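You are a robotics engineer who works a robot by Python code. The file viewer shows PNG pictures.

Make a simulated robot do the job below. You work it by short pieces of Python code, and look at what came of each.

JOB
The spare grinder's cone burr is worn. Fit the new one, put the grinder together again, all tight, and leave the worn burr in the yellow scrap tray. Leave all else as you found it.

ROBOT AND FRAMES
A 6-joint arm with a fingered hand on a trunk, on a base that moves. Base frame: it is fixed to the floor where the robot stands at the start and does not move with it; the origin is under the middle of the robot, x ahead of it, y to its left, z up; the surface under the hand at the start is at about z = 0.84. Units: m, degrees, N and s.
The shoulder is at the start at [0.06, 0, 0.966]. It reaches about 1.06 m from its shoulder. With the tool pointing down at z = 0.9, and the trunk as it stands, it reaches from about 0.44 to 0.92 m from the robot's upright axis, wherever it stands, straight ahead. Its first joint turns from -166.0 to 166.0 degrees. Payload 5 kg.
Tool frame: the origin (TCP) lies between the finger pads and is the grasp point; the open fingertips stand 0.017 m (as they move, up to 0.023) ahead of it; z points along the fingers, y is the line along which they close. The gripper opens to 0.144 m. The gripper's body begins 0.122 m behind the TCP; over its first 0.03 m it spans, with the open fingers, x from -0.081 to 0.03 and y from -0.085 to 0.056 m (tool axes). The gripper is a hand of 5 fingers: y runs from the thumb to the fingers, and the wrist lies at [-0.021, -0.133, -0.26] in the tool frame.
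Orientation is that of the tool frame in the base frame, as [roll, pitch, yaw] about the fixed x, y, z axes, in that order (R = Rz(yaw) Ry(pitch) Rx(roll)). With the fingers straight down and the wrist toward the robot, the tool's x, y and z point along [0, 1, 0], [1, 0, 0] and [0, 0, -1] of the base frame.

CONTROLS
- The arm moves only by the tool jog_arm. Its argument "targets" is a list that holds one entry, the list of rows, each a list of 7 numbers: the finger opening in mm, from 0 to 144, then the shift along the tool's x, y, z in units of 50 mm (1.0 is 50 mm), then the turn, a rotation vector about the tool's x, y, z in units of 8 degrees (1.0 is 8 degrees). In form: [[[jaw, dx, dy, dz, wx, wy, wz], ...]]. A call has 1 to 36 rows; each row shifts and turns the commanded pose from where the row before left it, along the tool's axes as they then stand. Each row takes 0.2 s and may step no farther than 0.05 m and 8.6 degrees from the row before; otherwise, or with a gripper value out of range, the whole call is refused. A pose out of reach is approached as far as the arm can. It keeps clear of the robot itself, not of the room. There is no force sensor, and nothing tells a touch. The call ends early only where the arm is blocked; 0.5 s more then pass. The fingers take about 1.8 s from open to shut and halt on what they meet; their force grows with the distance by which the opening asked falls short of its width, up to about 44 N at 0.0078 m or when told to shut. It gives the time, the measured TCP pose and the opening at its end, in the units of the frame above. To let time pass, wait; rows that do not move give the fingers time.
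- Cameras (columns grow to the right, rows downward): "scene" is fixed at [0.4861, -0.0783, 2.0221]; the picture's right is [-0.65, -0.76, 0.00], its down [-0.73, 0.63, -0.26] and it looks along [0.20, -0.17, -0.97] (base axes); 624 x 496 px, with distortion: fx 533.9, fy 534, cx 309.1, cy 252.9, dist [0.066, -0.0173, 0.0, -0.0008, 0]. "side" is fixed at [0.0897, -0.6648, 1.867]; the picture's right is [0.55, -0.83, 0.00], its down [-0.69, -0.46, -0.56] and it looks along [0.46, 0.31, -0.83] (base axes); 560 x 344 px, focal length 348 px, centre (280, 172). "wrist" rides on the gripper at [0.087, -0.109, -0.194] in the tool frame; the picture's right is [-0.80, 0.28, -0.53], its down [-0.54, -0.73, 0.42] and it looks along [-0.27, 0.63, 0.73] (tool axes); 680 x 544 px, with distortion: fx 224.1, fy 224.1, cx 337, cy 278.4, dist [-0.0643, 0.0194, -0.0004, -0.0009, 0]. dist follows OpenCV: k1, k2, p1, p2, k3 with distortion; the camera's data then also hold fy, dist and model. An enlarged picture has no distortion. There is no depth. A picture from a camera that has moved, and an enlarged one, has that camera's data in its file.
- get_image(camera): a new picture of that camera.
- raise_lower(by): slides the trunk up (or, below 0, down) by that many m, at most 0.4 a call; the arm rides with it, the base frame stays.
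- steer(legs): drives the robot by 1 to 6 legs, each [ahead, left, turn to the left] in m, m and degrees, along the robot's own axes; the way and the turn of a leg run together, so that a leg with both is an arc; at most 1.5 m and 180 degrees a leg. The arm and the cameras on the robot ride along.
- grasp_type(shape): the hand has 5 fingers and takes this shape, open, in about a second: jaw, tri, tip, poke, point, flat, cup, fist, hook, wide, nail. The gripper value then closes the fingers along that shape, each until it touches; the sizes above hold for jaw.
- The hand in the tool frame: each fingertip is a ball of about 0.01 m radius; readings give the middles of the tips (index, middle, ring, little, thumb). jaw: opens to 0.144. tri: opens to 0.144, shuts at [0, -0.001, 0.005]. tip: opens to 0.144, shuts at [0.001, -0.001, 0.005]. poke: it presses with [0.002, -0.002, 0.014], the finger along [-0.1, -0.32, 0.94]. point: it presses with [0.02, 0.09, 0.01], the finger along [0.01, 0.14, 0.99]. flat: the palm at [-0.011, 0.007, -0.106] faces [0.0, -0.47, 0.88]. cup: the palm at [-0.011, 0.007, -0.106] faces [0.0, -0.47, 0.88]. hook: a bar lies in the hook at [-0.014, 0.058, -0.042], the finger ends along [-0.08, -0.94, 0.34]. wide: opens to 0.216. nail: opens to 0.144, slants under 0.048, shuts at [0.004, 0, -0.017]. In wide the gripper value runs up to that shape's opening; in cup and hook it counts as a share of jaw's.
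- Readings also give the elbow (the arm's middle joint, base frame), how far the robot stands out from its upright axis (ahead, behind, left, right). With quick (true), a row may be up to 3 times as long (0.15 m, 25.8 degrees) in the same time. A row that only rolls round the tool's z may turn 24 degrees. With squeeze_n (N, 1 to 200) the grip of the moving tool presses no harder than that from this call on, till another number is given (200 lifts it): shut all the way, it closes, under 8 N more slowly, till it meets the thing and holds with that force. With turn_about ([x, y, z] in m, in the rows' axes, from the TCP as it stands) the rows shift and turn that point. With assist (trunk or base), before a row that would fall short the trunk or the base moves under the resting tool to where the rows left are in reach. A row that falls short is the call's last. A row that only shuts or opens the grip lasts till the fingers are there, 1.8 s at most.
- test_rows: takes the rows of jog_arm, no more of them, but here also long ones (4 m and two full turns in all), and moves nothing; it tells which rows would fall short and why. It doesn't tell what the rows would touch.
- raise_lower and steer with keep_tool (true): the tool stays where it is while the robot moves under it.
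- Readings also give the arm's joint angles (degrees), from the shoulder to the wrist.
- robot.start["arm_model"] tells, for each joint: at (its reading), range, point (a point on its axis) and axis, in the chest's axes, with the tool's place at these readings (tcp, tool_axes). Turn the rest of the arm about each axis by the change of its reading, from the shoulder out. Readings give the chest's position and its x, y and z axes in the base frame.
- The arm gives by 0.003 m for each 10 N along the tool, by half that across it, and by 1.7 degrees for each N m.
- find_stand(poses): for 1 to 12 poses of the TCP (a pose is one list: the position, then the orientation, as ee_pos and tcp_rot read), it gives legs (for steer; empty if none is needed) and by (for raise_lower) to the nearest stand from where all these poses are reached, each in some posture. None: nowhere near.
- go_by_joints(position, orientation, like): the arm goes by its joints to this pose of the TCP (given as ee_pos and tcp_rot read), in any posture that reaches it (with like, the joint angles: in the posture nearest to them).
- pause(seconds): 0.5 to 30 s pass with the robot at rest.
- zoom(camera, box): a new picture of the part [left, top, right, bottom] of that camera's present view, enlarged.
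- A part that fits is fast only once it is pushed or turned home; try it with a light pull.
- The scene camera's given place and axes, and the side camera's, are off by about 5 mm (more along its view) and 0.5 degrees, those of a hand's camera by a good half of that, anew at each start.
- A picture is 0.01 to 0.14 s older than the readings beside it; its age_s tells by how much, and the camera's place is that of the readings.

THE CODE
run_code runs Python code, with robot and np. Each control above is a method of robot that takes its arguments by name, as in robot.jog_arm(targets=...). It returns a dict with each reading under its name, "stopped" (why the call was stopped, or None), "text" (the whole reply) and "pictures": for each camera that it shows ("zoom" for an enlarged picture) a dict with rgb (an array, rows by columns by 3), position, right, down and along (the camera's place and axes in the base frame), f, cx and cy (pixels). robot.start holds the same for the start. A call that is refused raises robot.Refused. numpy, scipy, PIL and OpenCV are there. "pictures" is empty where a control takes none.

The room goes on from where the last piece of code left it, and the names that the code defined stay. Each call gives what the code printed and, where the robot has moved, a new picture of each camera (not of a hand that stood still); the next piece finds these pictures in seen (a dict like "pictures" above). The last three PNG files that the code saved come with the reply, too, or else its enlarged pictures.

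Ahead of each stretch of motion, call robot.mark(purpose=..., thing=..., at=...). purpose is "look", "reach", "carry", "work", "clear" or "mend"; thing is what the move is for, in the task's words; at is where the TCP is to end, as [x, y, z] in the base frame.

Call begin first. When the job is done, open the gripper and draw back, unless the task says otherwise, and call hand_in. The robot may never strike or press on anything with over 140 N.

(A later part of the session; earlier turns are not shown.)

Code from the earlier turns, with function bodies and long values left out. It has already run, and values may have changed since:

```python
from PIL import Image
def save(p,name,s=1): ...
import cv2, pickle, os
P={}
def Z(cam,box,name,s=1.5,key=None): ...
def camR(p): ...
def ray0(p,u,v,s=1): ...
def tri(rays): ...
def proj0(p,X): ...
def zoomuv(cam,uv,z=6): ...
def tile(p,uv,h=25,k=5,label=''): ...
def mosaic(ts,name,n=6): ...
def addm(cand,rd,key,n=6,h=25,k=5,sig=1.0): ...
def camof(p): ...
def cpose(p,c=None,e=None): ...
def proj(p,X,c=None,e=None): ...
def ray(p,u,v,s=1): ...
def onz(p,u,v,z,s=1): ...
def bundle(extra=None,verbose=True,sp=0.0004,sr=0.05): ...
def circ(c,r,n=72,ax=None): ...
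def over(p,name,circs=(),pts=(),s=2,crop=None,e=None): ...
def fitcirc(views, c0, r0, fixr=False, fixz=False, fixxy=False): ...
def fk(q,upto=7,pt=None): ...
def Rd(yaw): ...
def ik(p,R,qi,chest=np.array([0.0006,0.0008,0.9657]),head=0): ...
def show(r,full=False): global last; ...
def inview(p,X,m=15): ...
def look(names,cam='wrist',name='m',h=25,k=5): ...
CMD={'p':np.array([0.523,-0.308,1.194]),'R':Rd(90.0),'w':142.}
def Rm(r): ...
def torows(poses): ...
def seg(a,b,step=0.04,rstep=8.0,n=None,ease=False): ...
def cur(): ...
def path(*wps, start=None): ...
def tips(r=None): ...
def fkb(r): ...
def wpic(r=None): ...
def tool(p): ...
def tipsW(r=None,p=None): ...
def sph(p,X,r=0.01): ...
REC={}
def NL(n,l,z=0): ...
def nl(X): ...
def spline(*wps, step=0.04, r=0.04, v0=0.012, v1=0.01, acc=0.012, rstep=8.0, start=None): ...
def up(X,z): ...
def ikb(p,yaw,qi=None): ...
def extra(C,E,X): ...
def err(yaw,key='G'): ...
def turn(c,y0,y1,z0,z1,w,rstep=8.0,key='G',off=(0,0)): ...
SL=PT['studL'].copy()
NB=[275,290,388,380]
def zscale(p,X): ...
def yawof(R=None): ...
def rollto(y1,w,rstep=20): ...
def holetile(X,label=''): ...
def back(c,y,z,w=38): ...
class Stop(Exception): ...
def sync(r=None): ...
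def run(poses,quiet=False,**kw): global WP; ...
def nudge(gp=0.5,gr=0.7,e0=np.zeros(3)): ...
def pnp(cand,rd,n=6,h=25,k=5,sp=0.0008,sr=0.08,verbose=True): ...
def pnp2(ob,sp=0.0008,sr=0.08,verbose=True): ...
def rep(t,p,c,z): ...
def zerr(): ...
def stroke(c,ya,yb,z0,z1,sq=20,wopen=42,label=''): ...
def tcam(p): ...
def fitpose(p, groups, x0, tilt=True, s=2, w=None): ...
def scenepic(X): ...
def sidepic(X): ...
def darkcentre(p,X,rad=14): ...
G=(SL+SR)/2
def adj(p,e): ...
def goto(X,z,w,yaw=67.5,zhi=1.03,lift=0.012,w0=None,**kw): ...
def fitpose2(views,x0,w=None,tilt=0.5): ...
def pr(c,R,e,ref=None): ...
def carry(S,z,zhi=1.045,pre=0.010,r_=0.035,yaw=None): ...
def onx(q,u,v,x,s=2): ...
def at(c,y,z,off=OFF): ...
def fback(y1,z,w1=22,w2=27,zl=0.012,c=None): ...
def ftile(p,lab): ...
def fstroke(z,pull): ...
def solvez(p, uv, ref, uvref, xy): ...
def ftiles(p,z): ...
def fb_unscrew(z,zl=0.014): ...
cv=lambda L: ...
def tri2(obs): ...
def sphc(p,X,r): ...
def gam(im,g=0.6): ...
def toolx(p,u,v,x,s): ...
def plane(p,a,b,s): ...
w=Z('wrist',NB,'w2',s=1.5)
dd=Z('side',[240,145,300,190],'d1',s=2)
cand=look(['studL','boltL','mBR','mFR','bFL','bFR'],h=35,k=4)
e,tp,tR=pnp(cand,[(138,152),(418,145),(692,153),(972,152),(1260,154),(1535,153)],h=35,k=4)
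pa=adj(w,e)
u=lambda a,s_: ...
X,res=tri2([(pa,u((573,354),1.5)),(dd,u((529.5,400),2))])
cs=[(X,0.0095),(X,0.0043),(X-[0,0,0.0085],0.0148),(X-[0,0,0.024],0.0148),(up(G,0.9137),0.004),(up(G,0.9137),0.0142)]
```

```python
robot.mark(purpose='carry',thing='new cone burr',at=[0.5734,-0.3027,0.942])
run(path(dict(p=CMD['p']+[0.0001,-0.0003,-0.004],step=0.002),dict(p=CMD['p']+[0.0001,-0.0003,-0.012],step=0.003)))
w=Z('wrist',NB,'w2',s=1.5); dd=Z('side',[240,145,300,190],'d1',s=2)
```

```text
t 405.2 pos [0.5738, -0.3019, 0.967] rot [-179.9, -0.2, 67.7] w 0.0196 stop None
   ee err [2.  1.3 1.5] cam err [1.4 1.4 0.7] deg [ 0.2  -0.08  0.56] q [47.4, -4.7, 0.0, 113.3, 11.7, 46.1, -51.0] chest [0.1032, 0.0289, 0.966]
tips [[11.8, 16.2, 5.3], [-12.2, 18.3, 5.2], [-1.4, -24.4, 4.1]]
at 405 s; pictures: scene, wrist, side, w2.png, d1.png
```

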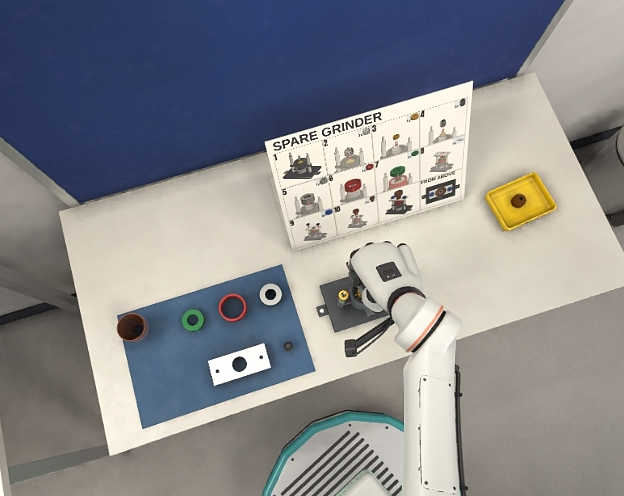

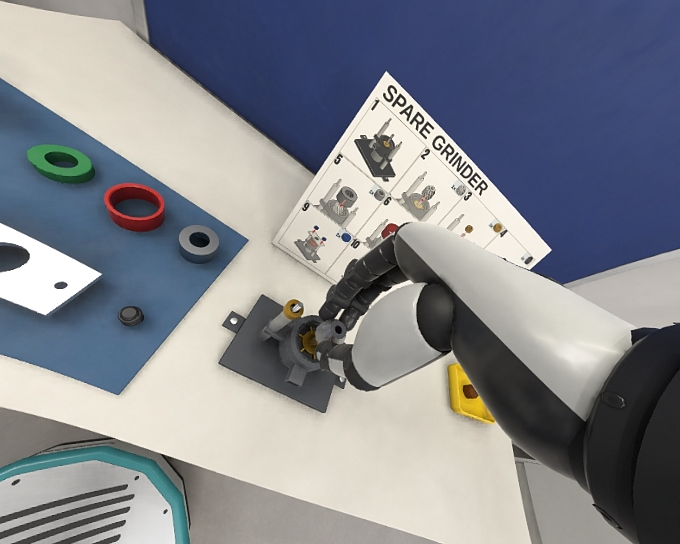

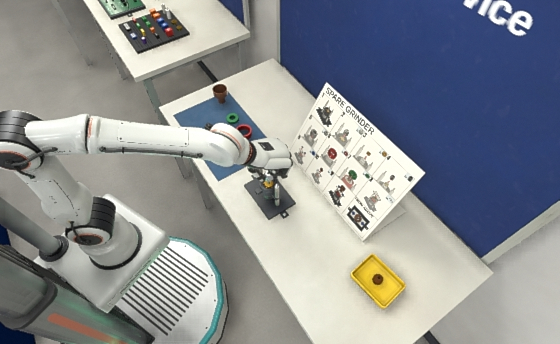

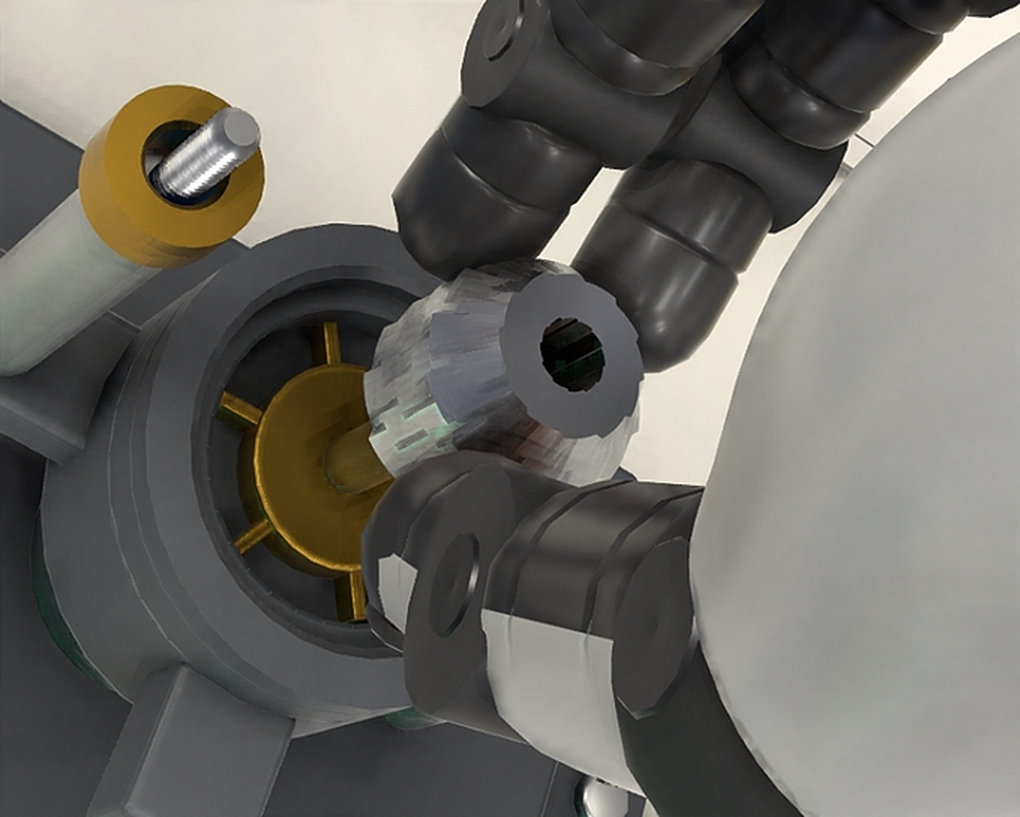

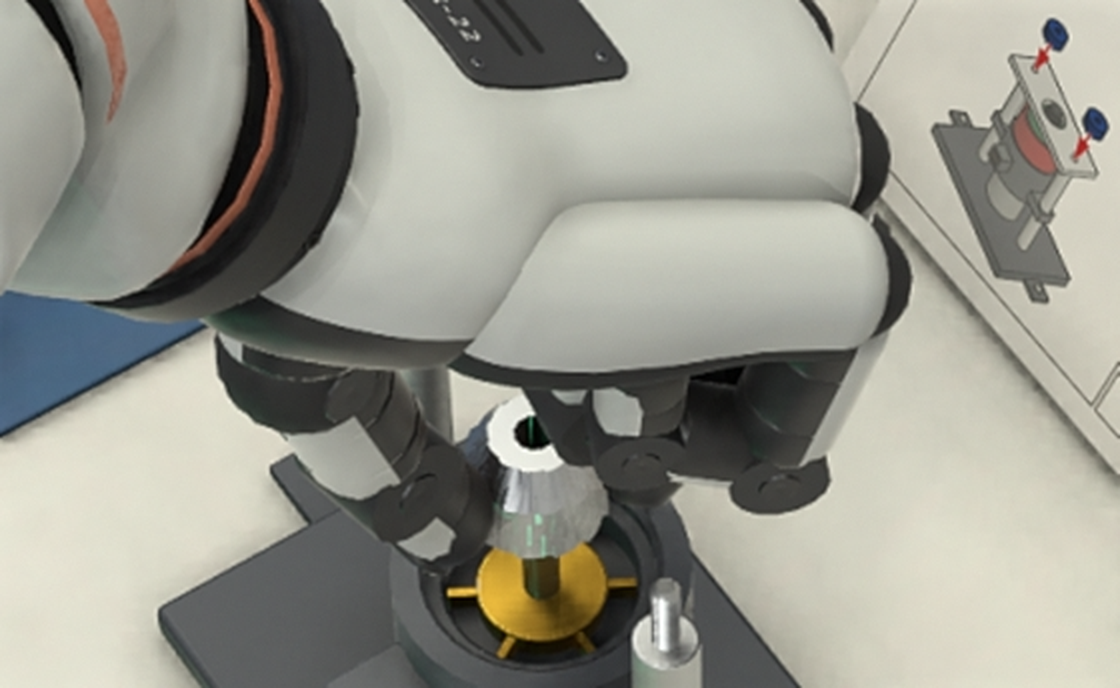

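```python
run(path(dict(p=CMD['p']+[0,-0.0003,-0.020],step=0.005),dict(p=CMD['p']+[0,-0.0003,-0.0252],step=0.003)),quiet=True)
w=Z('wrist',NB,'w0',s=1.2)
run(path(dict(w=33,n=1)))
w=Z('wrist',NB,'w2',s=1.5); dd=Z('side',[240,150,300,195],'d1',s=2)
cand=look(['studL','boltL','mBR','mFR','bFL','shaft'],h=35,k=4)
```

```text
t 407.0 pos [0.5731, -0.3025, 0.943] rot [-179.9, -0.2, 67.7] w 0.0205 stop None
   ee err [1.3 1.  2.7] cam err [2.1 0.8 0.9] deg [ 0.18 -0.08  0.55] q [47.4, -3.5, 0.0, 115.7, 14.7, 42.3, -52.4] chest [0.1032, 0.0289, 0.966]
t 408.5 pos [0.573, -0.3025, 0.9434] rot [-179.9, -0.2, 67.7] w 0.0335 stop None
   ee err [1.2 1.  3.1] cam err [2.1 0.8 1.3] deg [ 0.14 -0.09  0.55] q [47.4, -3.6, 0.0, 115.7, 14.7, 42.3, -52.4] chest [0.1031, 0.029, 0.9661]
tips [[12.6, 26.2, 6.1], [-11.8, 25.7, 5.2], [0.8, -28.3, 4.1]]
at 409 s; pictures: scene, wrist, side, w2.png, d1.png, m.png
```

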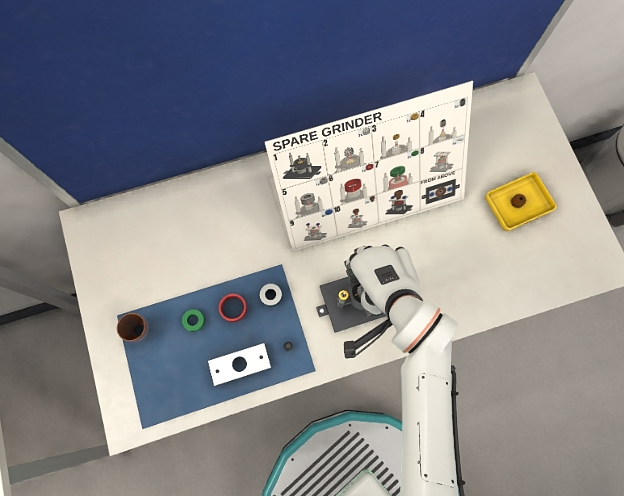

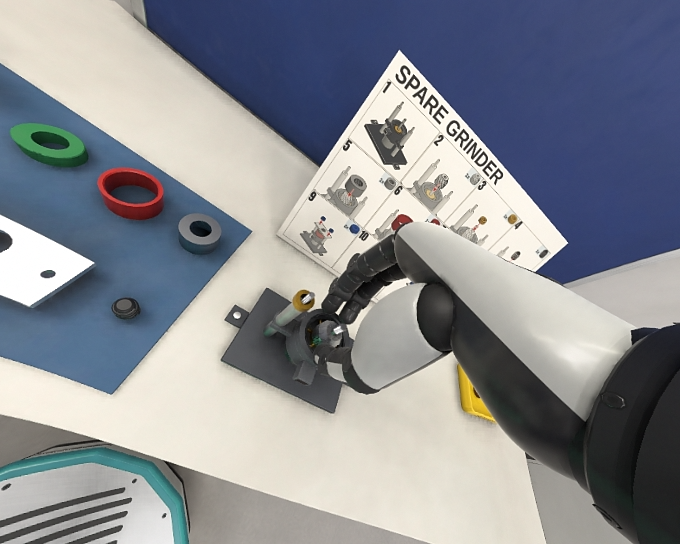

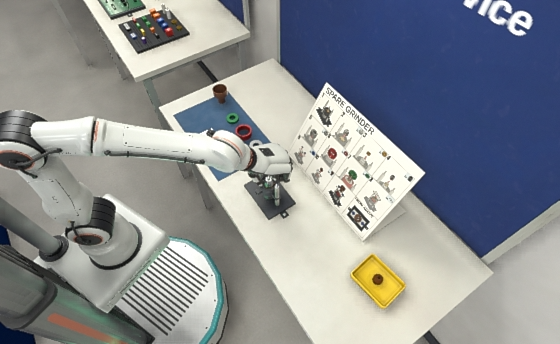

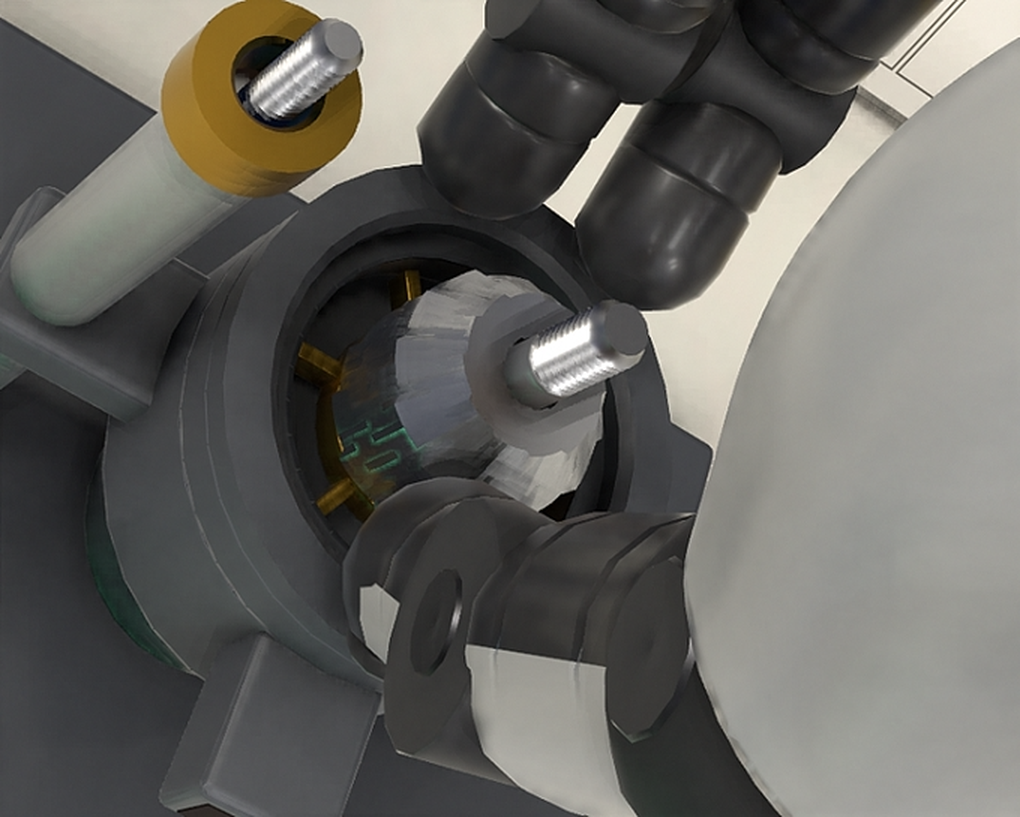

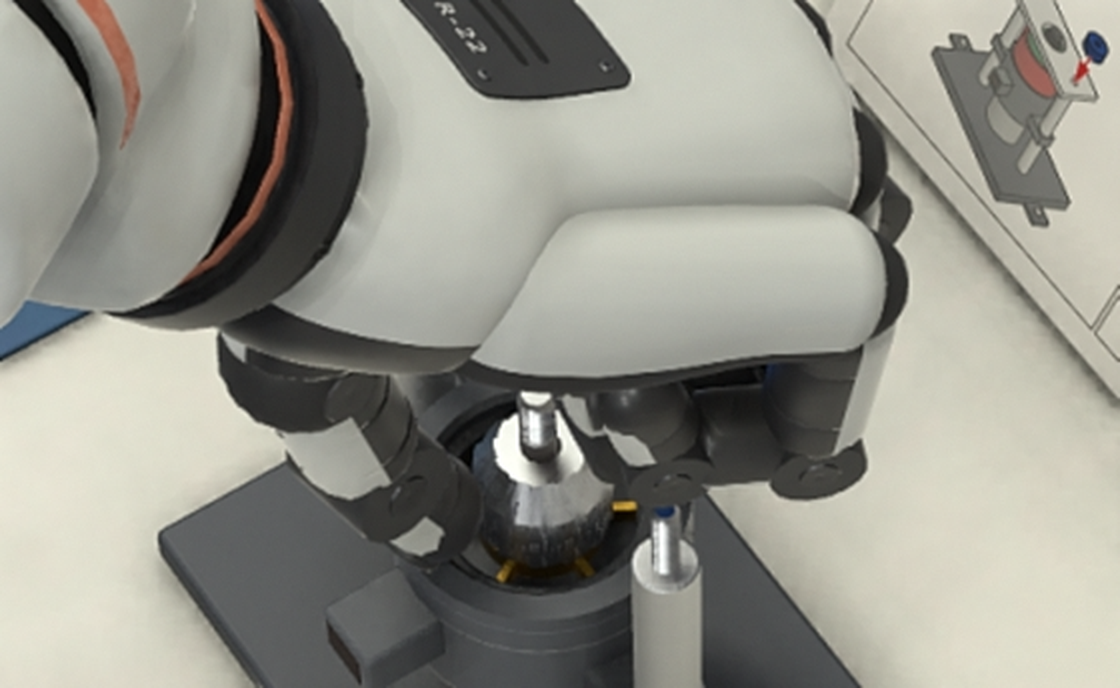

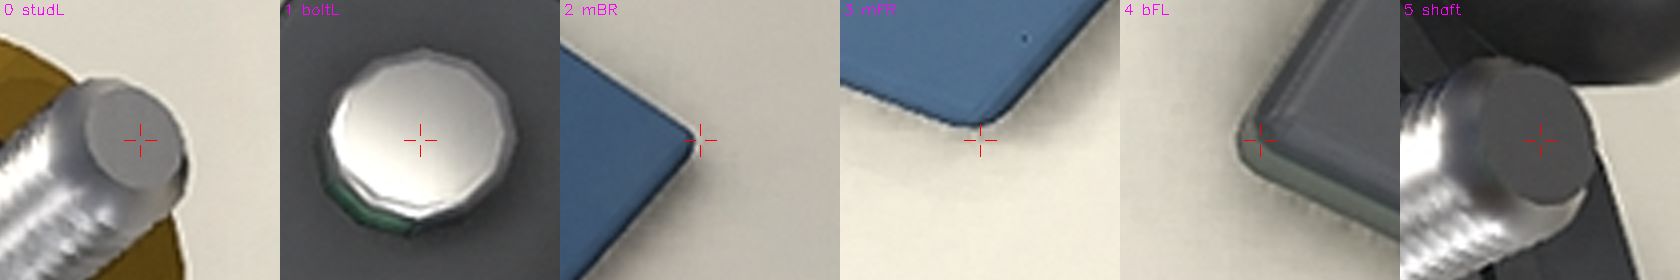

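```python
e,tp,tR=pnp(cand,[(133,136),(422,133),(696,139),(978,129),(1255,135),(1537,136)],h=35,k=4)
pa=adj(w,e); cs=[(up(G,0.9377),0.0095),(up(G,0.9377),0.0043),(up(G,0.9137),0.0148),(up(G,0.9577),0.003)]
a=gam(over(pa,None,circs=cs,s=3,crop=[600,480,1350,1080])); b=gam(over(REC.get('wornpic',P['w0']) if False else pa,None,s=3,crop=[600,480,1350,1080]))
Image.fromarray(np.hstack([a,b])).save('o.png')
```

```text
pnp res 1.47 e [-0.23 -0.15  0.18] [-0.01  0.02  0.03] tool [ 0.5736 -0.3029  0.9418] err [1.84 0.61 1.49] [ 0.13 -0.08  0.57]
at 409 s; pictures: o.png
```

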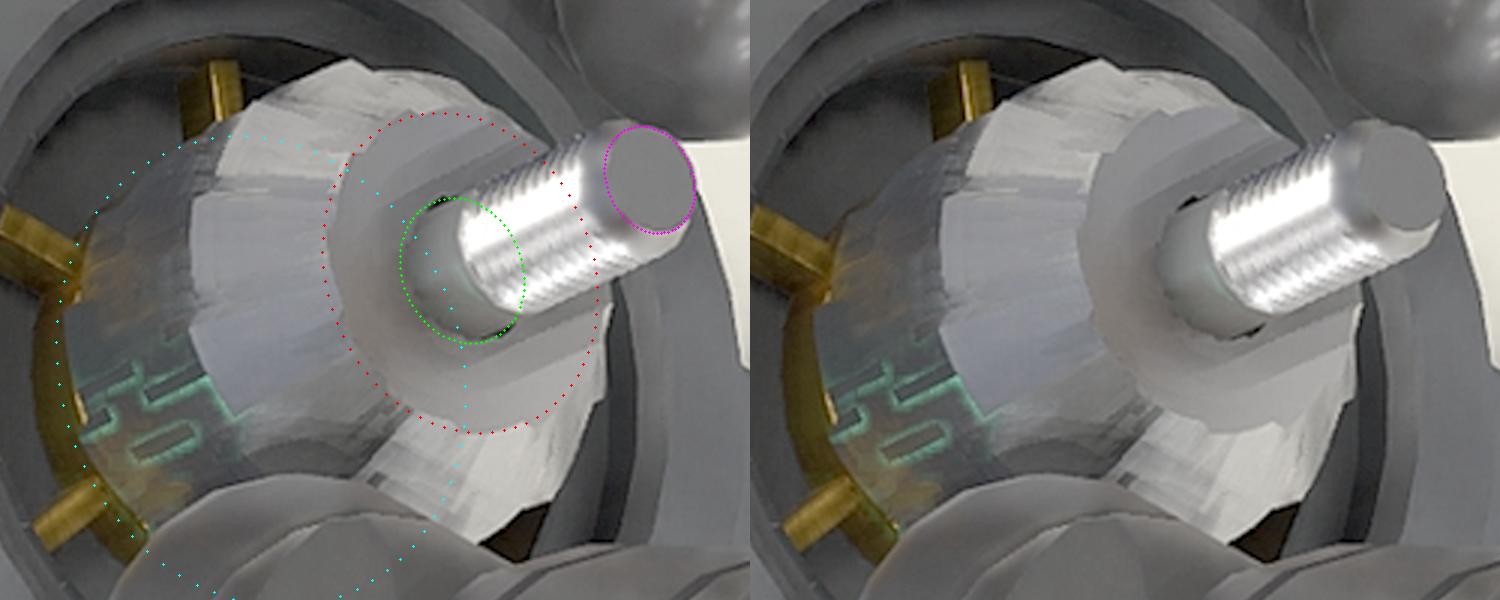

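```python
robot.mark(purpose='work',thing='new cone burr',at=[0.573,-0.303,0.943])
p0=CMD['p']+[-0.0008,0,0]
run(path(dict(p=p0+[0,0,0.005],n=1),dict(w=0,n=1)),squeeze_n=16,quiet=True)
run(path(dict(p=p0+[0,0,-0.0005],step=0.002),dict(p=p0+[0,0,-0.0005],n=1)))
w=Z('wrist',NB,'w2',s=1.5)
```

```text
t 410.2 pos [0.5733, -0.3022, 0.948] rot [-180.0, -0.2, 67.6] w 0.0118 stop None
   ee err [2.3 1.3 2.7] cam err [2.6 0.2 1.6] deg [ 0.04 -0.15  0.59] q [47.4, -4.0, 0.0, 115.4, 14.1, 43.0, -52.1] chest [0.1031, 0.029, 0.9661]
t 411.5 pos [0.5731, -0.3024, 0.9469] rot [179.8, -0.1, 67.7] w 0.0119 stop None
   ee err [2.1 1.1 7.1] cam err [3.3 1.5 6.3] deg [-0.04 -0.22  0.62] q [47.4, -4.0, 0.0, 115.6, 14.5, 42.6, -52.4] chest [0.1027, 0.0294, 0.9661]
tips [[11.8, 10.1, 4.8], [-13.0, 16.1, 6.0], [0.1, -18.9, 4.2]]
at 412 s; pictures: scene, wrist, side, w2.png
```

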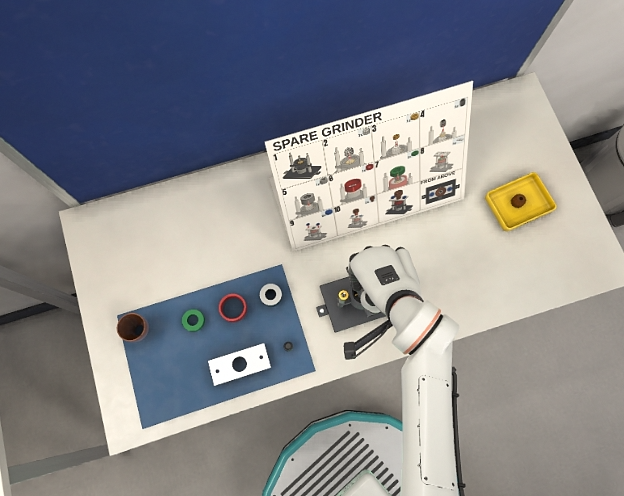

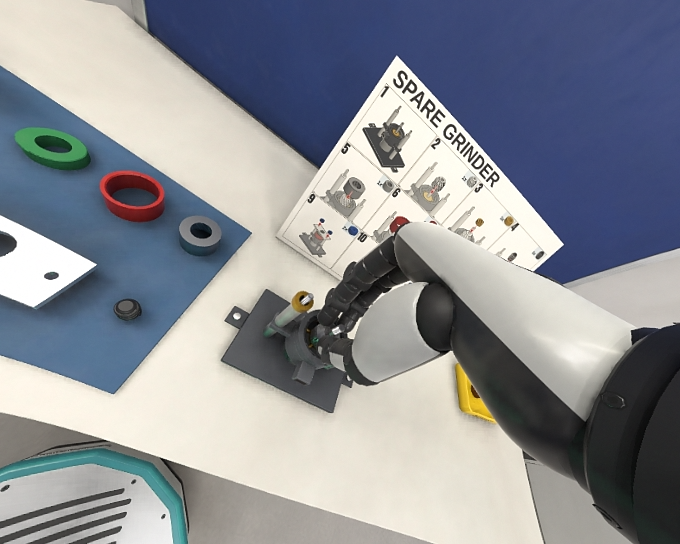

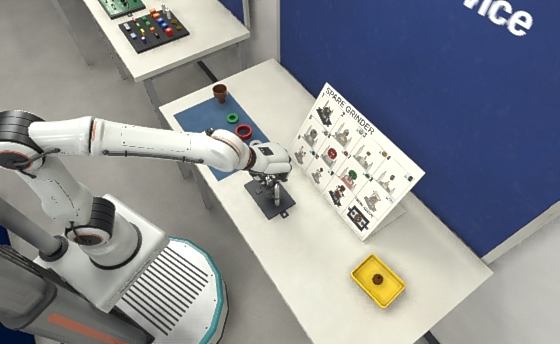

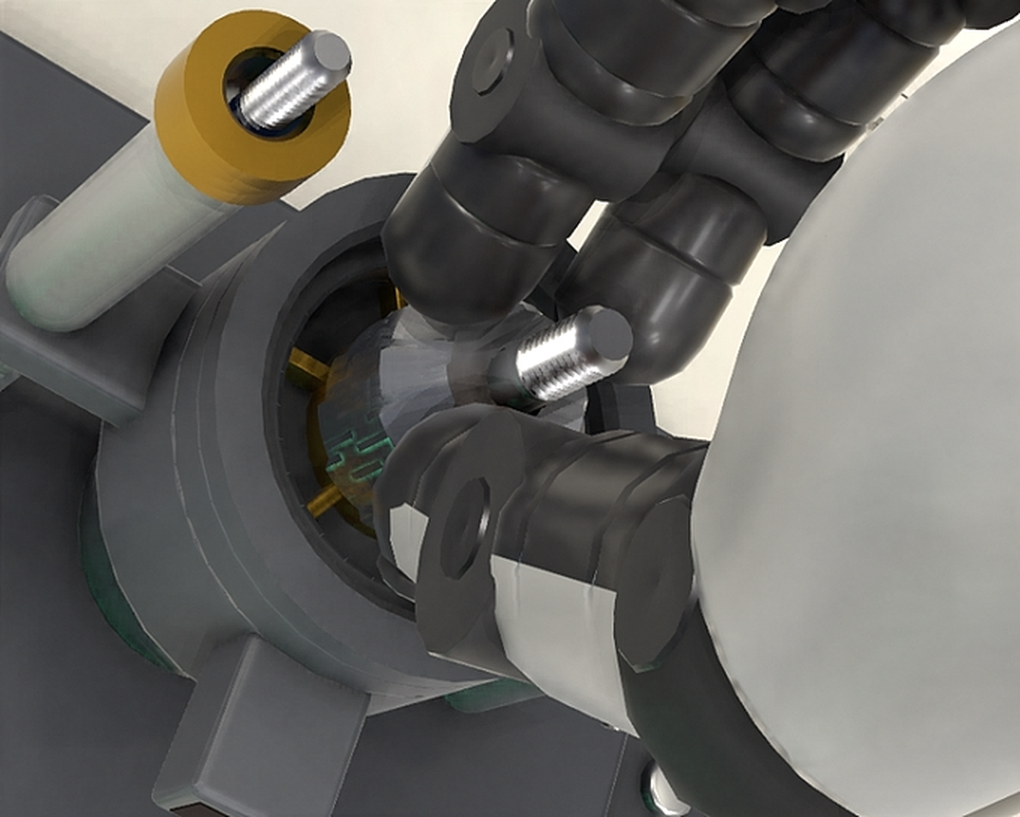

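```python
SP=onz(P['s8'],197.5,485,0.964,1.6); print(SP,SL)
robot.mark(purpose='reach',thing='brass spacer',at=[0.590,-0.2586,0.966])
E=np.array([0.0017,0.0006,0.0003])
T=up(SP,0.966)-Rd(67.5)@[0,-0.0005,0]-E
ps=path(dict(p=CMD['p']+[0,0,0.007],w=30,n=1),dict(p=CMD['p']+[0,0,0.012],w=34,n=2))
ps+=spline((up(CMD['p'],0.972),),(up(T,0.972),),(T,),start=ps[-1],r=0.012,step=0.02,v0=0.008,v1=0.004,acc=0.006)
run(ps)
w=Z('wrist',NB,'w2',s=1.5); dd=Z('side',[240,145,300,190],'d1',s=2)
```

```text
[ 0.5903 -0.2576  0.964 ] [ 0.5904 -0.2586  0.9765]
t 413.7 pos [0.5894, -0.2577, 0.9679] rot [-179.9, 0.2, 67.5] w 0.032 stop None
   ee err [0.3 0.6 2.2] cam err [0.6 1.2 0.8] deg [-0.04  0.15  0.49] q [41.0, -7.9, 0.0, 116.5, 6.9, 43.4, -40.9] chest [0.1032, 0.0291, 0.9661]
tips [[12.9, 27.6, 7.0], [-12.0, 27.1, 6.4], [-0.7, -28.2, 4.5]]
at 414 s; pictures: scene, wrist, side, w2.png, d1.png
```

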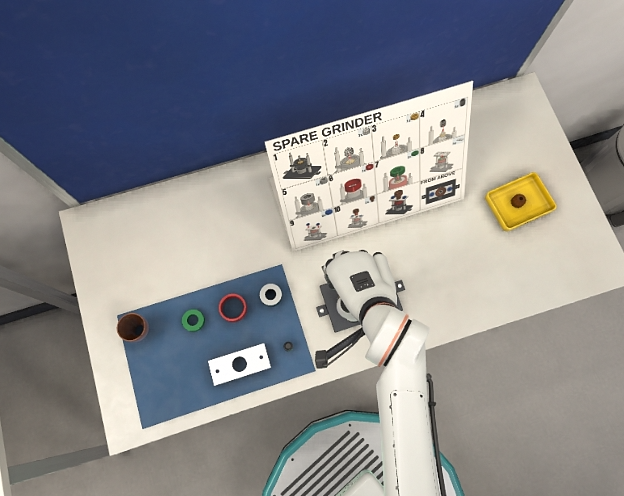

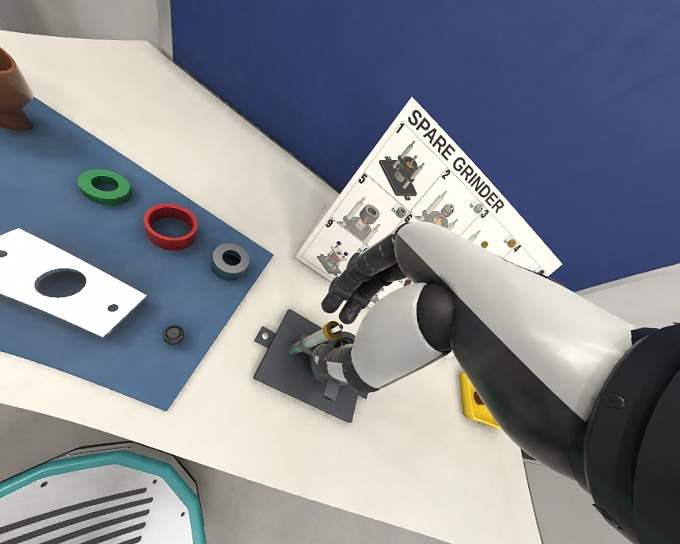

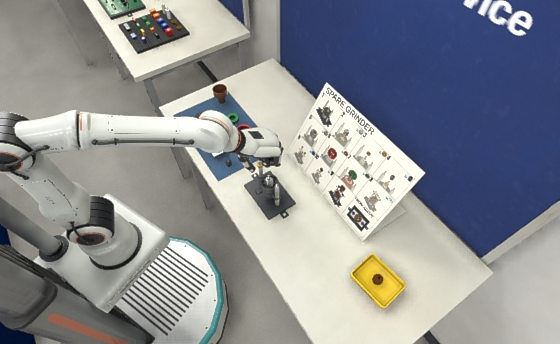

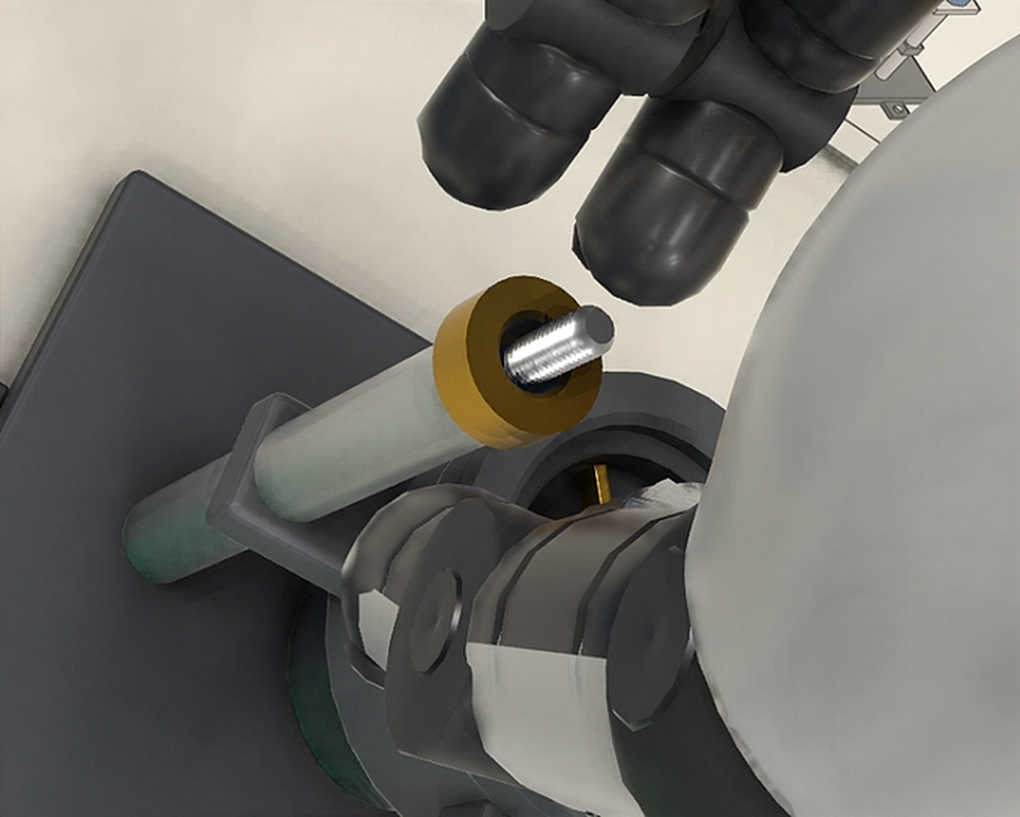

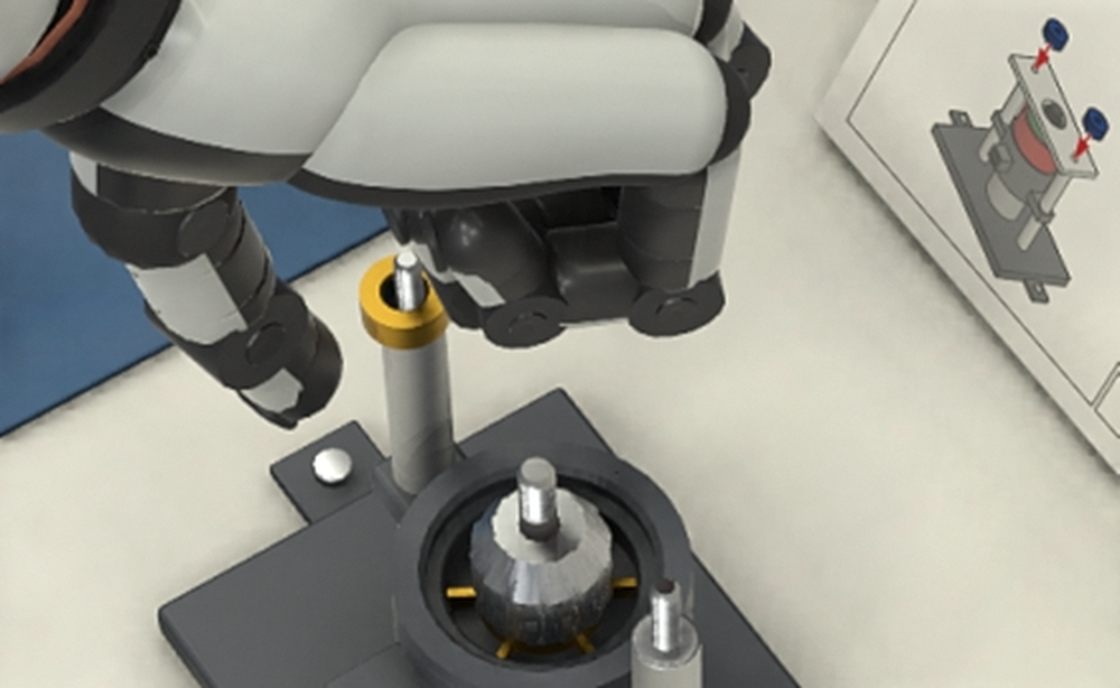

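```python
P['d9']=dd
run(path(dict(p=CMD['p']+[0,0,-0.0005],n=1),dict(w=0,n=1)),squeeze_n=9)
robot.mark(purpose='carry',thing='brass spacer',at=[0.572,-0.303,0.972])
E=np.array([0.0018,0.0008,0.001])
T=up(G,0.973)-Rd(67.5)@[0.0007,0.0,0]-E
ps=path(dict(p=CMD['p']+[0,0,0.024],step=0.005))
ps+=spline((up(CMD['p'],1.006),),(up(T,1.006),),(T,),start=ps[-1],r=0.012,step=0.02,v0=0.008,v1=0.004,acc=0.006)
run(ps)
w=Z('wrist',NB,'w2',s=1.5); dd=Z('side',[240,145,300,190],'d1',s=2)
cand=look(['studL','boltL','mBR','mFR','bFL','bFR'],h=35,k=4)
```

```text
t 415.1 pos [0.5898, -0.2578, 0.9675] rot [-179.9, 0.1, 67.5] w 0.0064 stop None
   ee err [0.7 0.5 2.3] cam err [1.1 1.  0.9] deg [0.01 0.08 0.5 ] q [41.0, -7.8, 0.0, 116.5, 7.2, 43.3, -41.0] chest [0.1032, 0.0291, 0.966]
tips [[13.2, 10.8, 6.4], [-11.9, 14.3, 5.8], [-0.1, -16.0, 3.9]]
t 418.0 pos [0.5717, -0.3049, 0.975] rot [-179.9, 0.1, 67.5] w 0.0063 stop None
   ee err [ 1.8 -0.5  3. ] cam err [ 2.  -0.6  2.3] deg [-0.02 -0.05  0.52] q [47.6, -5.0, 0.0, 112.6, 10.8, 47.2, -50.9] chest [0.1031, 0.029, 0.9661]
tips [[13.2, 10.8, 6.4], [-12.8, 14.3, 4.8], [-1.0, -15.1, 3.2]]
at 418 s; pictures: scene, wrist, side, w2.png, d1.png, m.png
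```

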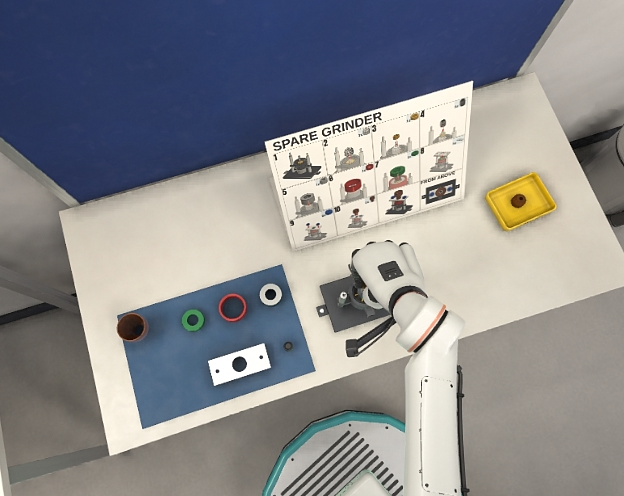

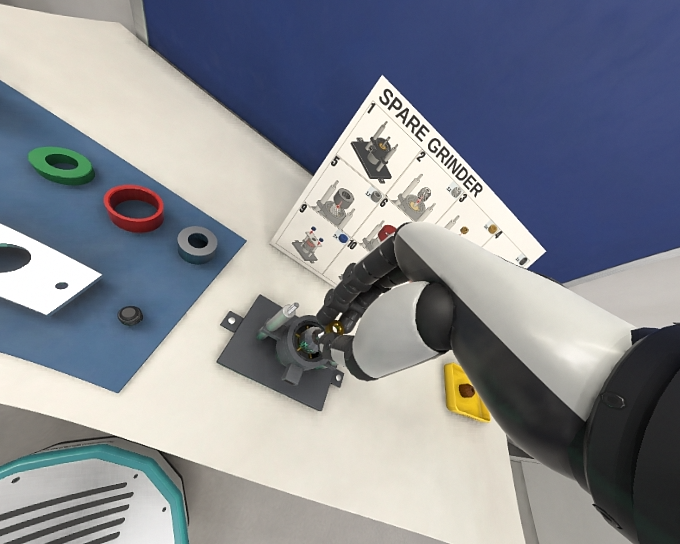

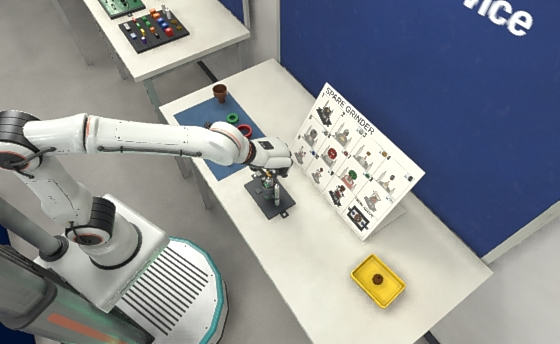

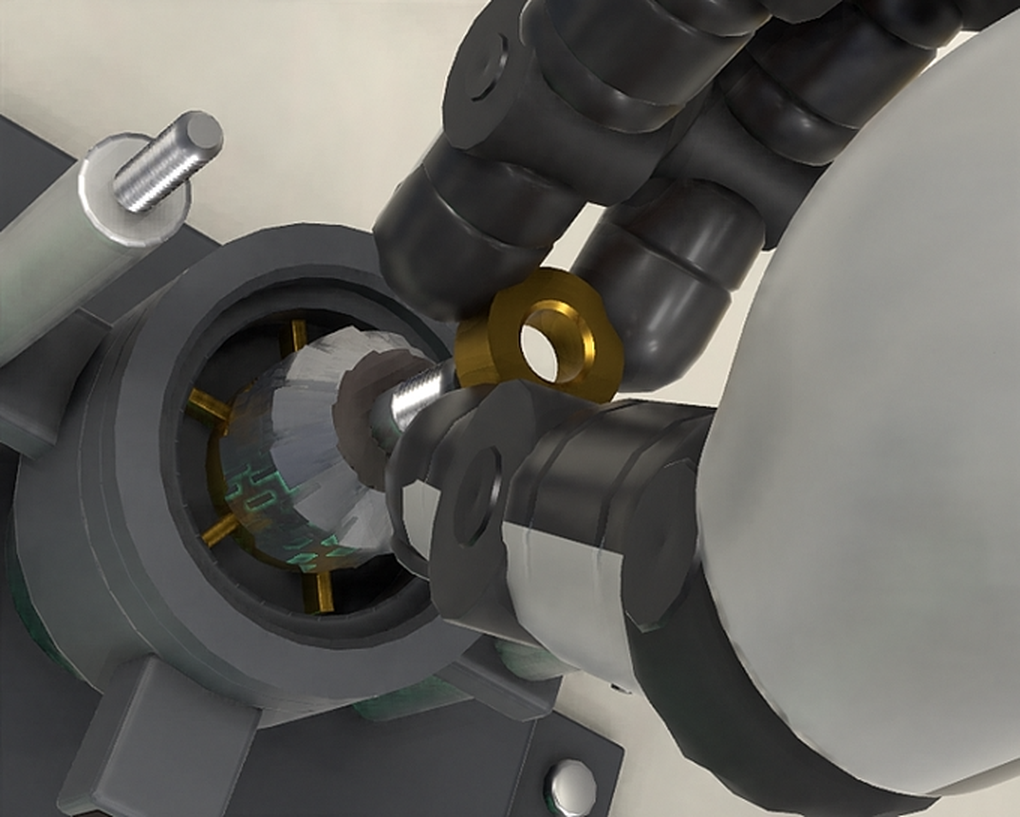

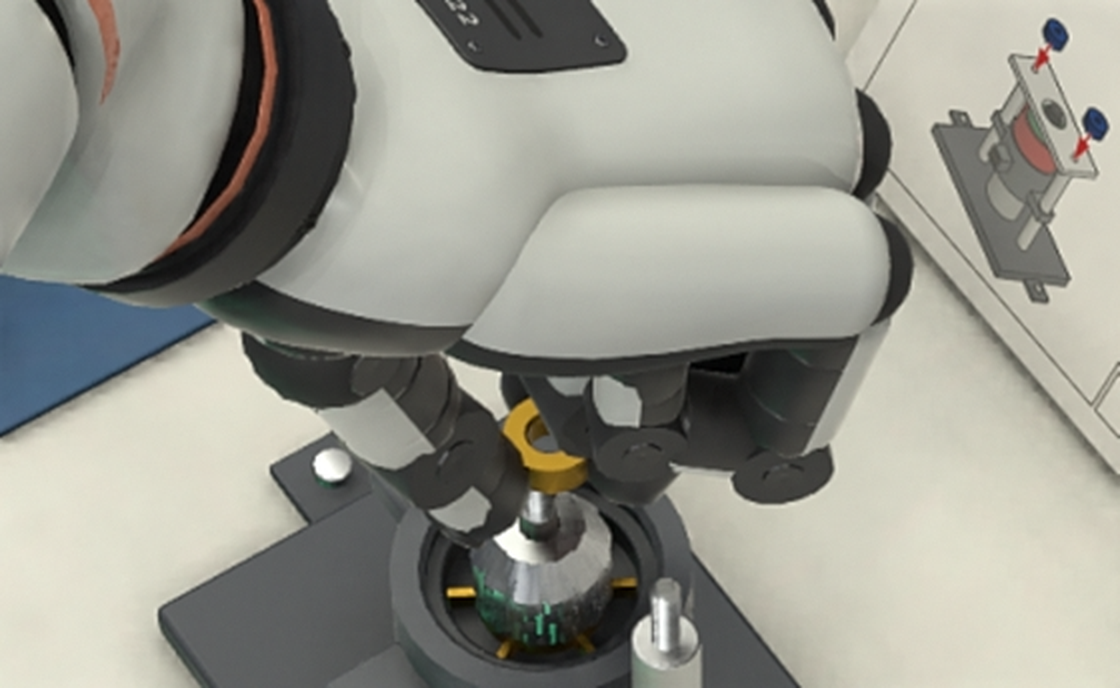

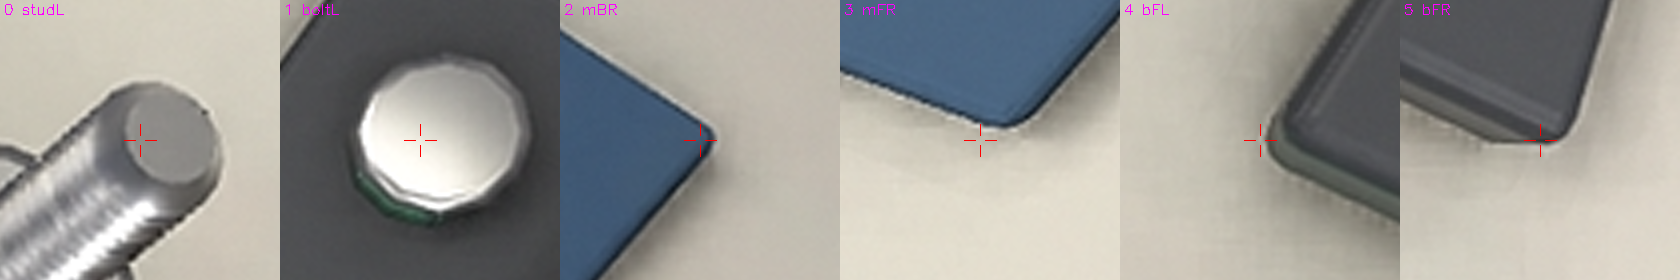

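```python
e,tp,tR=pnp(cand,[(166,138),(445,131),(716,139),(1008,131),(1288,132),(1560,143)],h=35,k=4)
pa=adj(w,e)
im=cv2.resize(w['rgb'][160:300,280:440],None,fx=6,fy=6,interpolation=cv2.INTER_CUBIC); im2=cv2.resize(dd['rgb'][180:275,235:315],None,fx=840/95,fy=840/95,interpolation=cv2.INTER_CUBIC)
Image.fromarray(gam(np.hstack([im,im2[:840]]),0.7)).save('c.png'); print(im2.shape)
```

```text
pnp res 1.65 e [-0.1   0.61 -0.58] [0.06 0.02 0.06] tool [ 0.5718 -0.3041  0.9736] err [1.94 0.26 1.55] [ 0.04 -0.02  0.59]
(840, 707, 3)
at 418 s; pictures: c.png
```

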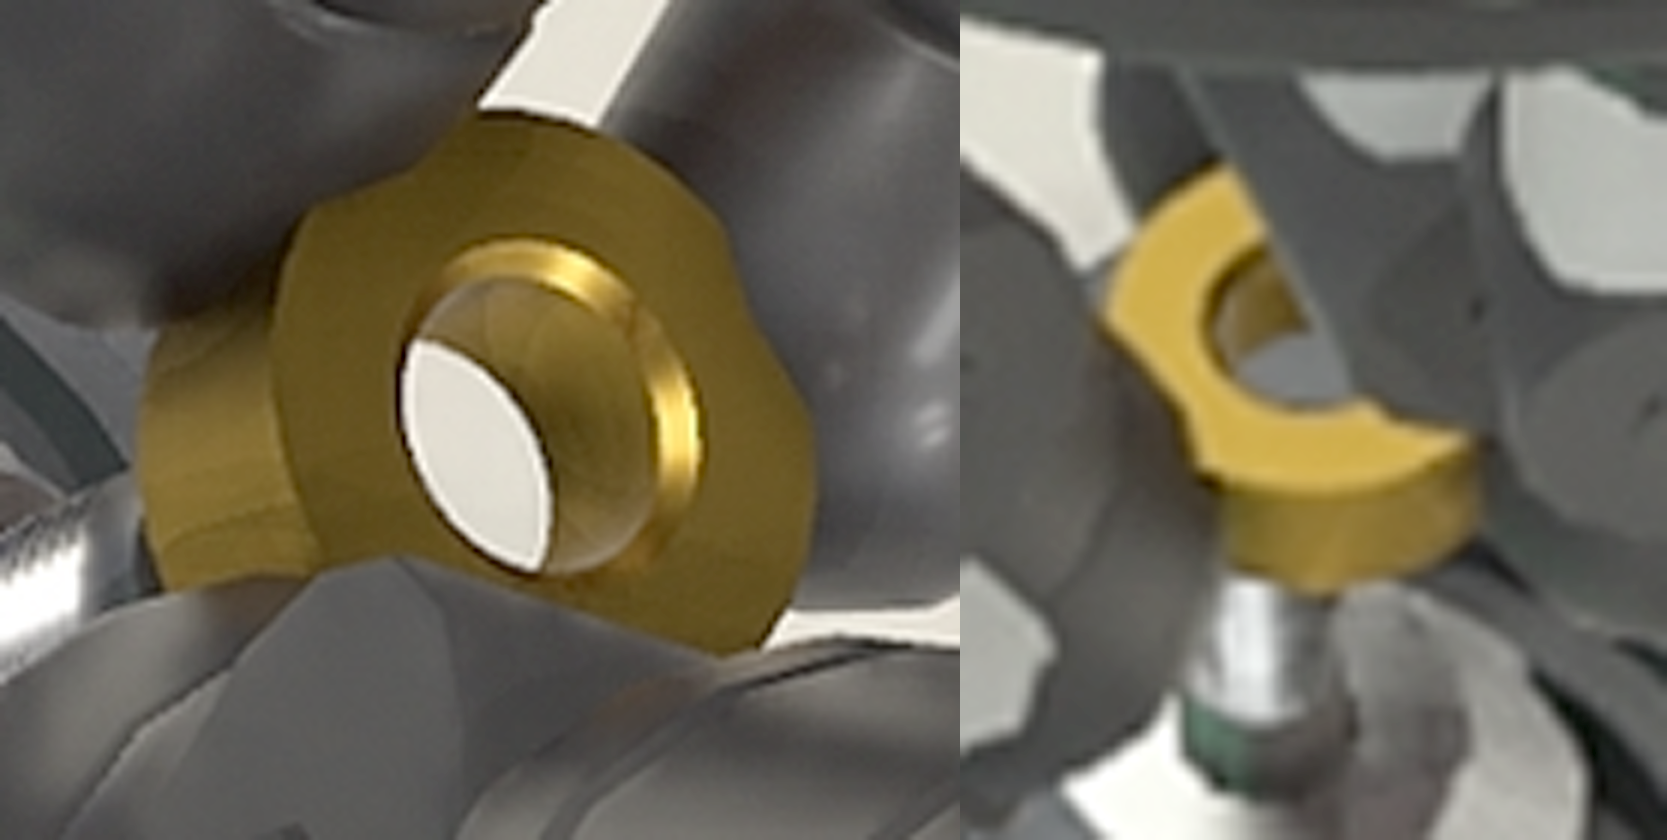

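```python
cv=lambda L:[((u_+.5)/6-.5+280,(v+.5)/6-.5+160) for u_,v in L]
k=840/95; cd=lambda L:[((u_-960+.5)/k-.5+235,(v+.5)/k-.5+180) for u_,v in L]
g1=[(0.0095,0,cv([(272,340),(280,280),(300,222),(278,420),(300,500),(325,560),(490,110),(590,125),(660,170),(715,225),(812,450),(815,520),(795,600),(765,645)])),
    (0.0095,-0.008,cv([(138,440),(145,380),(160,340),(145,520),(165,585)]))]
g2=[(0.0095,0,cd([(1105,310),(1130,240),(1170,200),(1220,167),(1250,487),(1320,494),(1400,478),(1455,445)])),
    (0.0095,-0.008,cd([(1260,585),(1330,595),(1400,580),(1470,535)]))]
c,R,res=fitpose2([(pa,1,g1),(dd,1,g2)],tp+[0,0,-0.003],w=[0.02,0.02,0.01])
print(c,R[:,2],res,np.degrees(np.arccos(R[2,2])))
B=c-0.008*R[:,2]; print('bottom',B,(B-up(G,B[2]))*1000,'tool frame',tR.T@(c-tp)*1000)
```

```text
[ 0.573  -0.306   0.9726] [ 0.0177 -0.0098  0.9998] 0.28300410498709183 1.157473871818532
bottom [ 0.5729 -0.3059  0.9646] [ 0.9234 -2.9458  0.    ] tool frame [-1.2523  1.7988  0.9115]
at 418 s; pictures: none, as the robot has not moved
```

```python
it=tR.T@(c-tp)
run(path(dict(p=CMD['p']+[-0.0009,0.0027,-0.005],n=2)))
w=Z('wrist',NB,'w2',s=1.5); dd=Z('side',[240,145,300,190],'d1',s=2)
cand=look(['studL','boltL','mBR','mFR','bFL','bFR'],h=35,k=4)
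```

```text
t 418.7 pos [0.5721, -0.3011, 0.9684] rot [180.0, 0.1, 67.5] w 0.0055 stop None
   ee err [3.1 0.6 1.4] cam err [1.8 0.7 1.9] deg [ 0.04 -0.06  0.5 ] q [47.4, -5.2, 0.0, 113.7, 11.4, 46.1, -50.8] chest [0.1032, 0.029, 0.9661]
tips [[13.2, 10.8, 6.4], [-12.8, 14.3, 4.8], [0.0, -14.6, 3.7]]
at 419 s; pictures: scene, wrist, side, w2.png, d1.png, m.png
```

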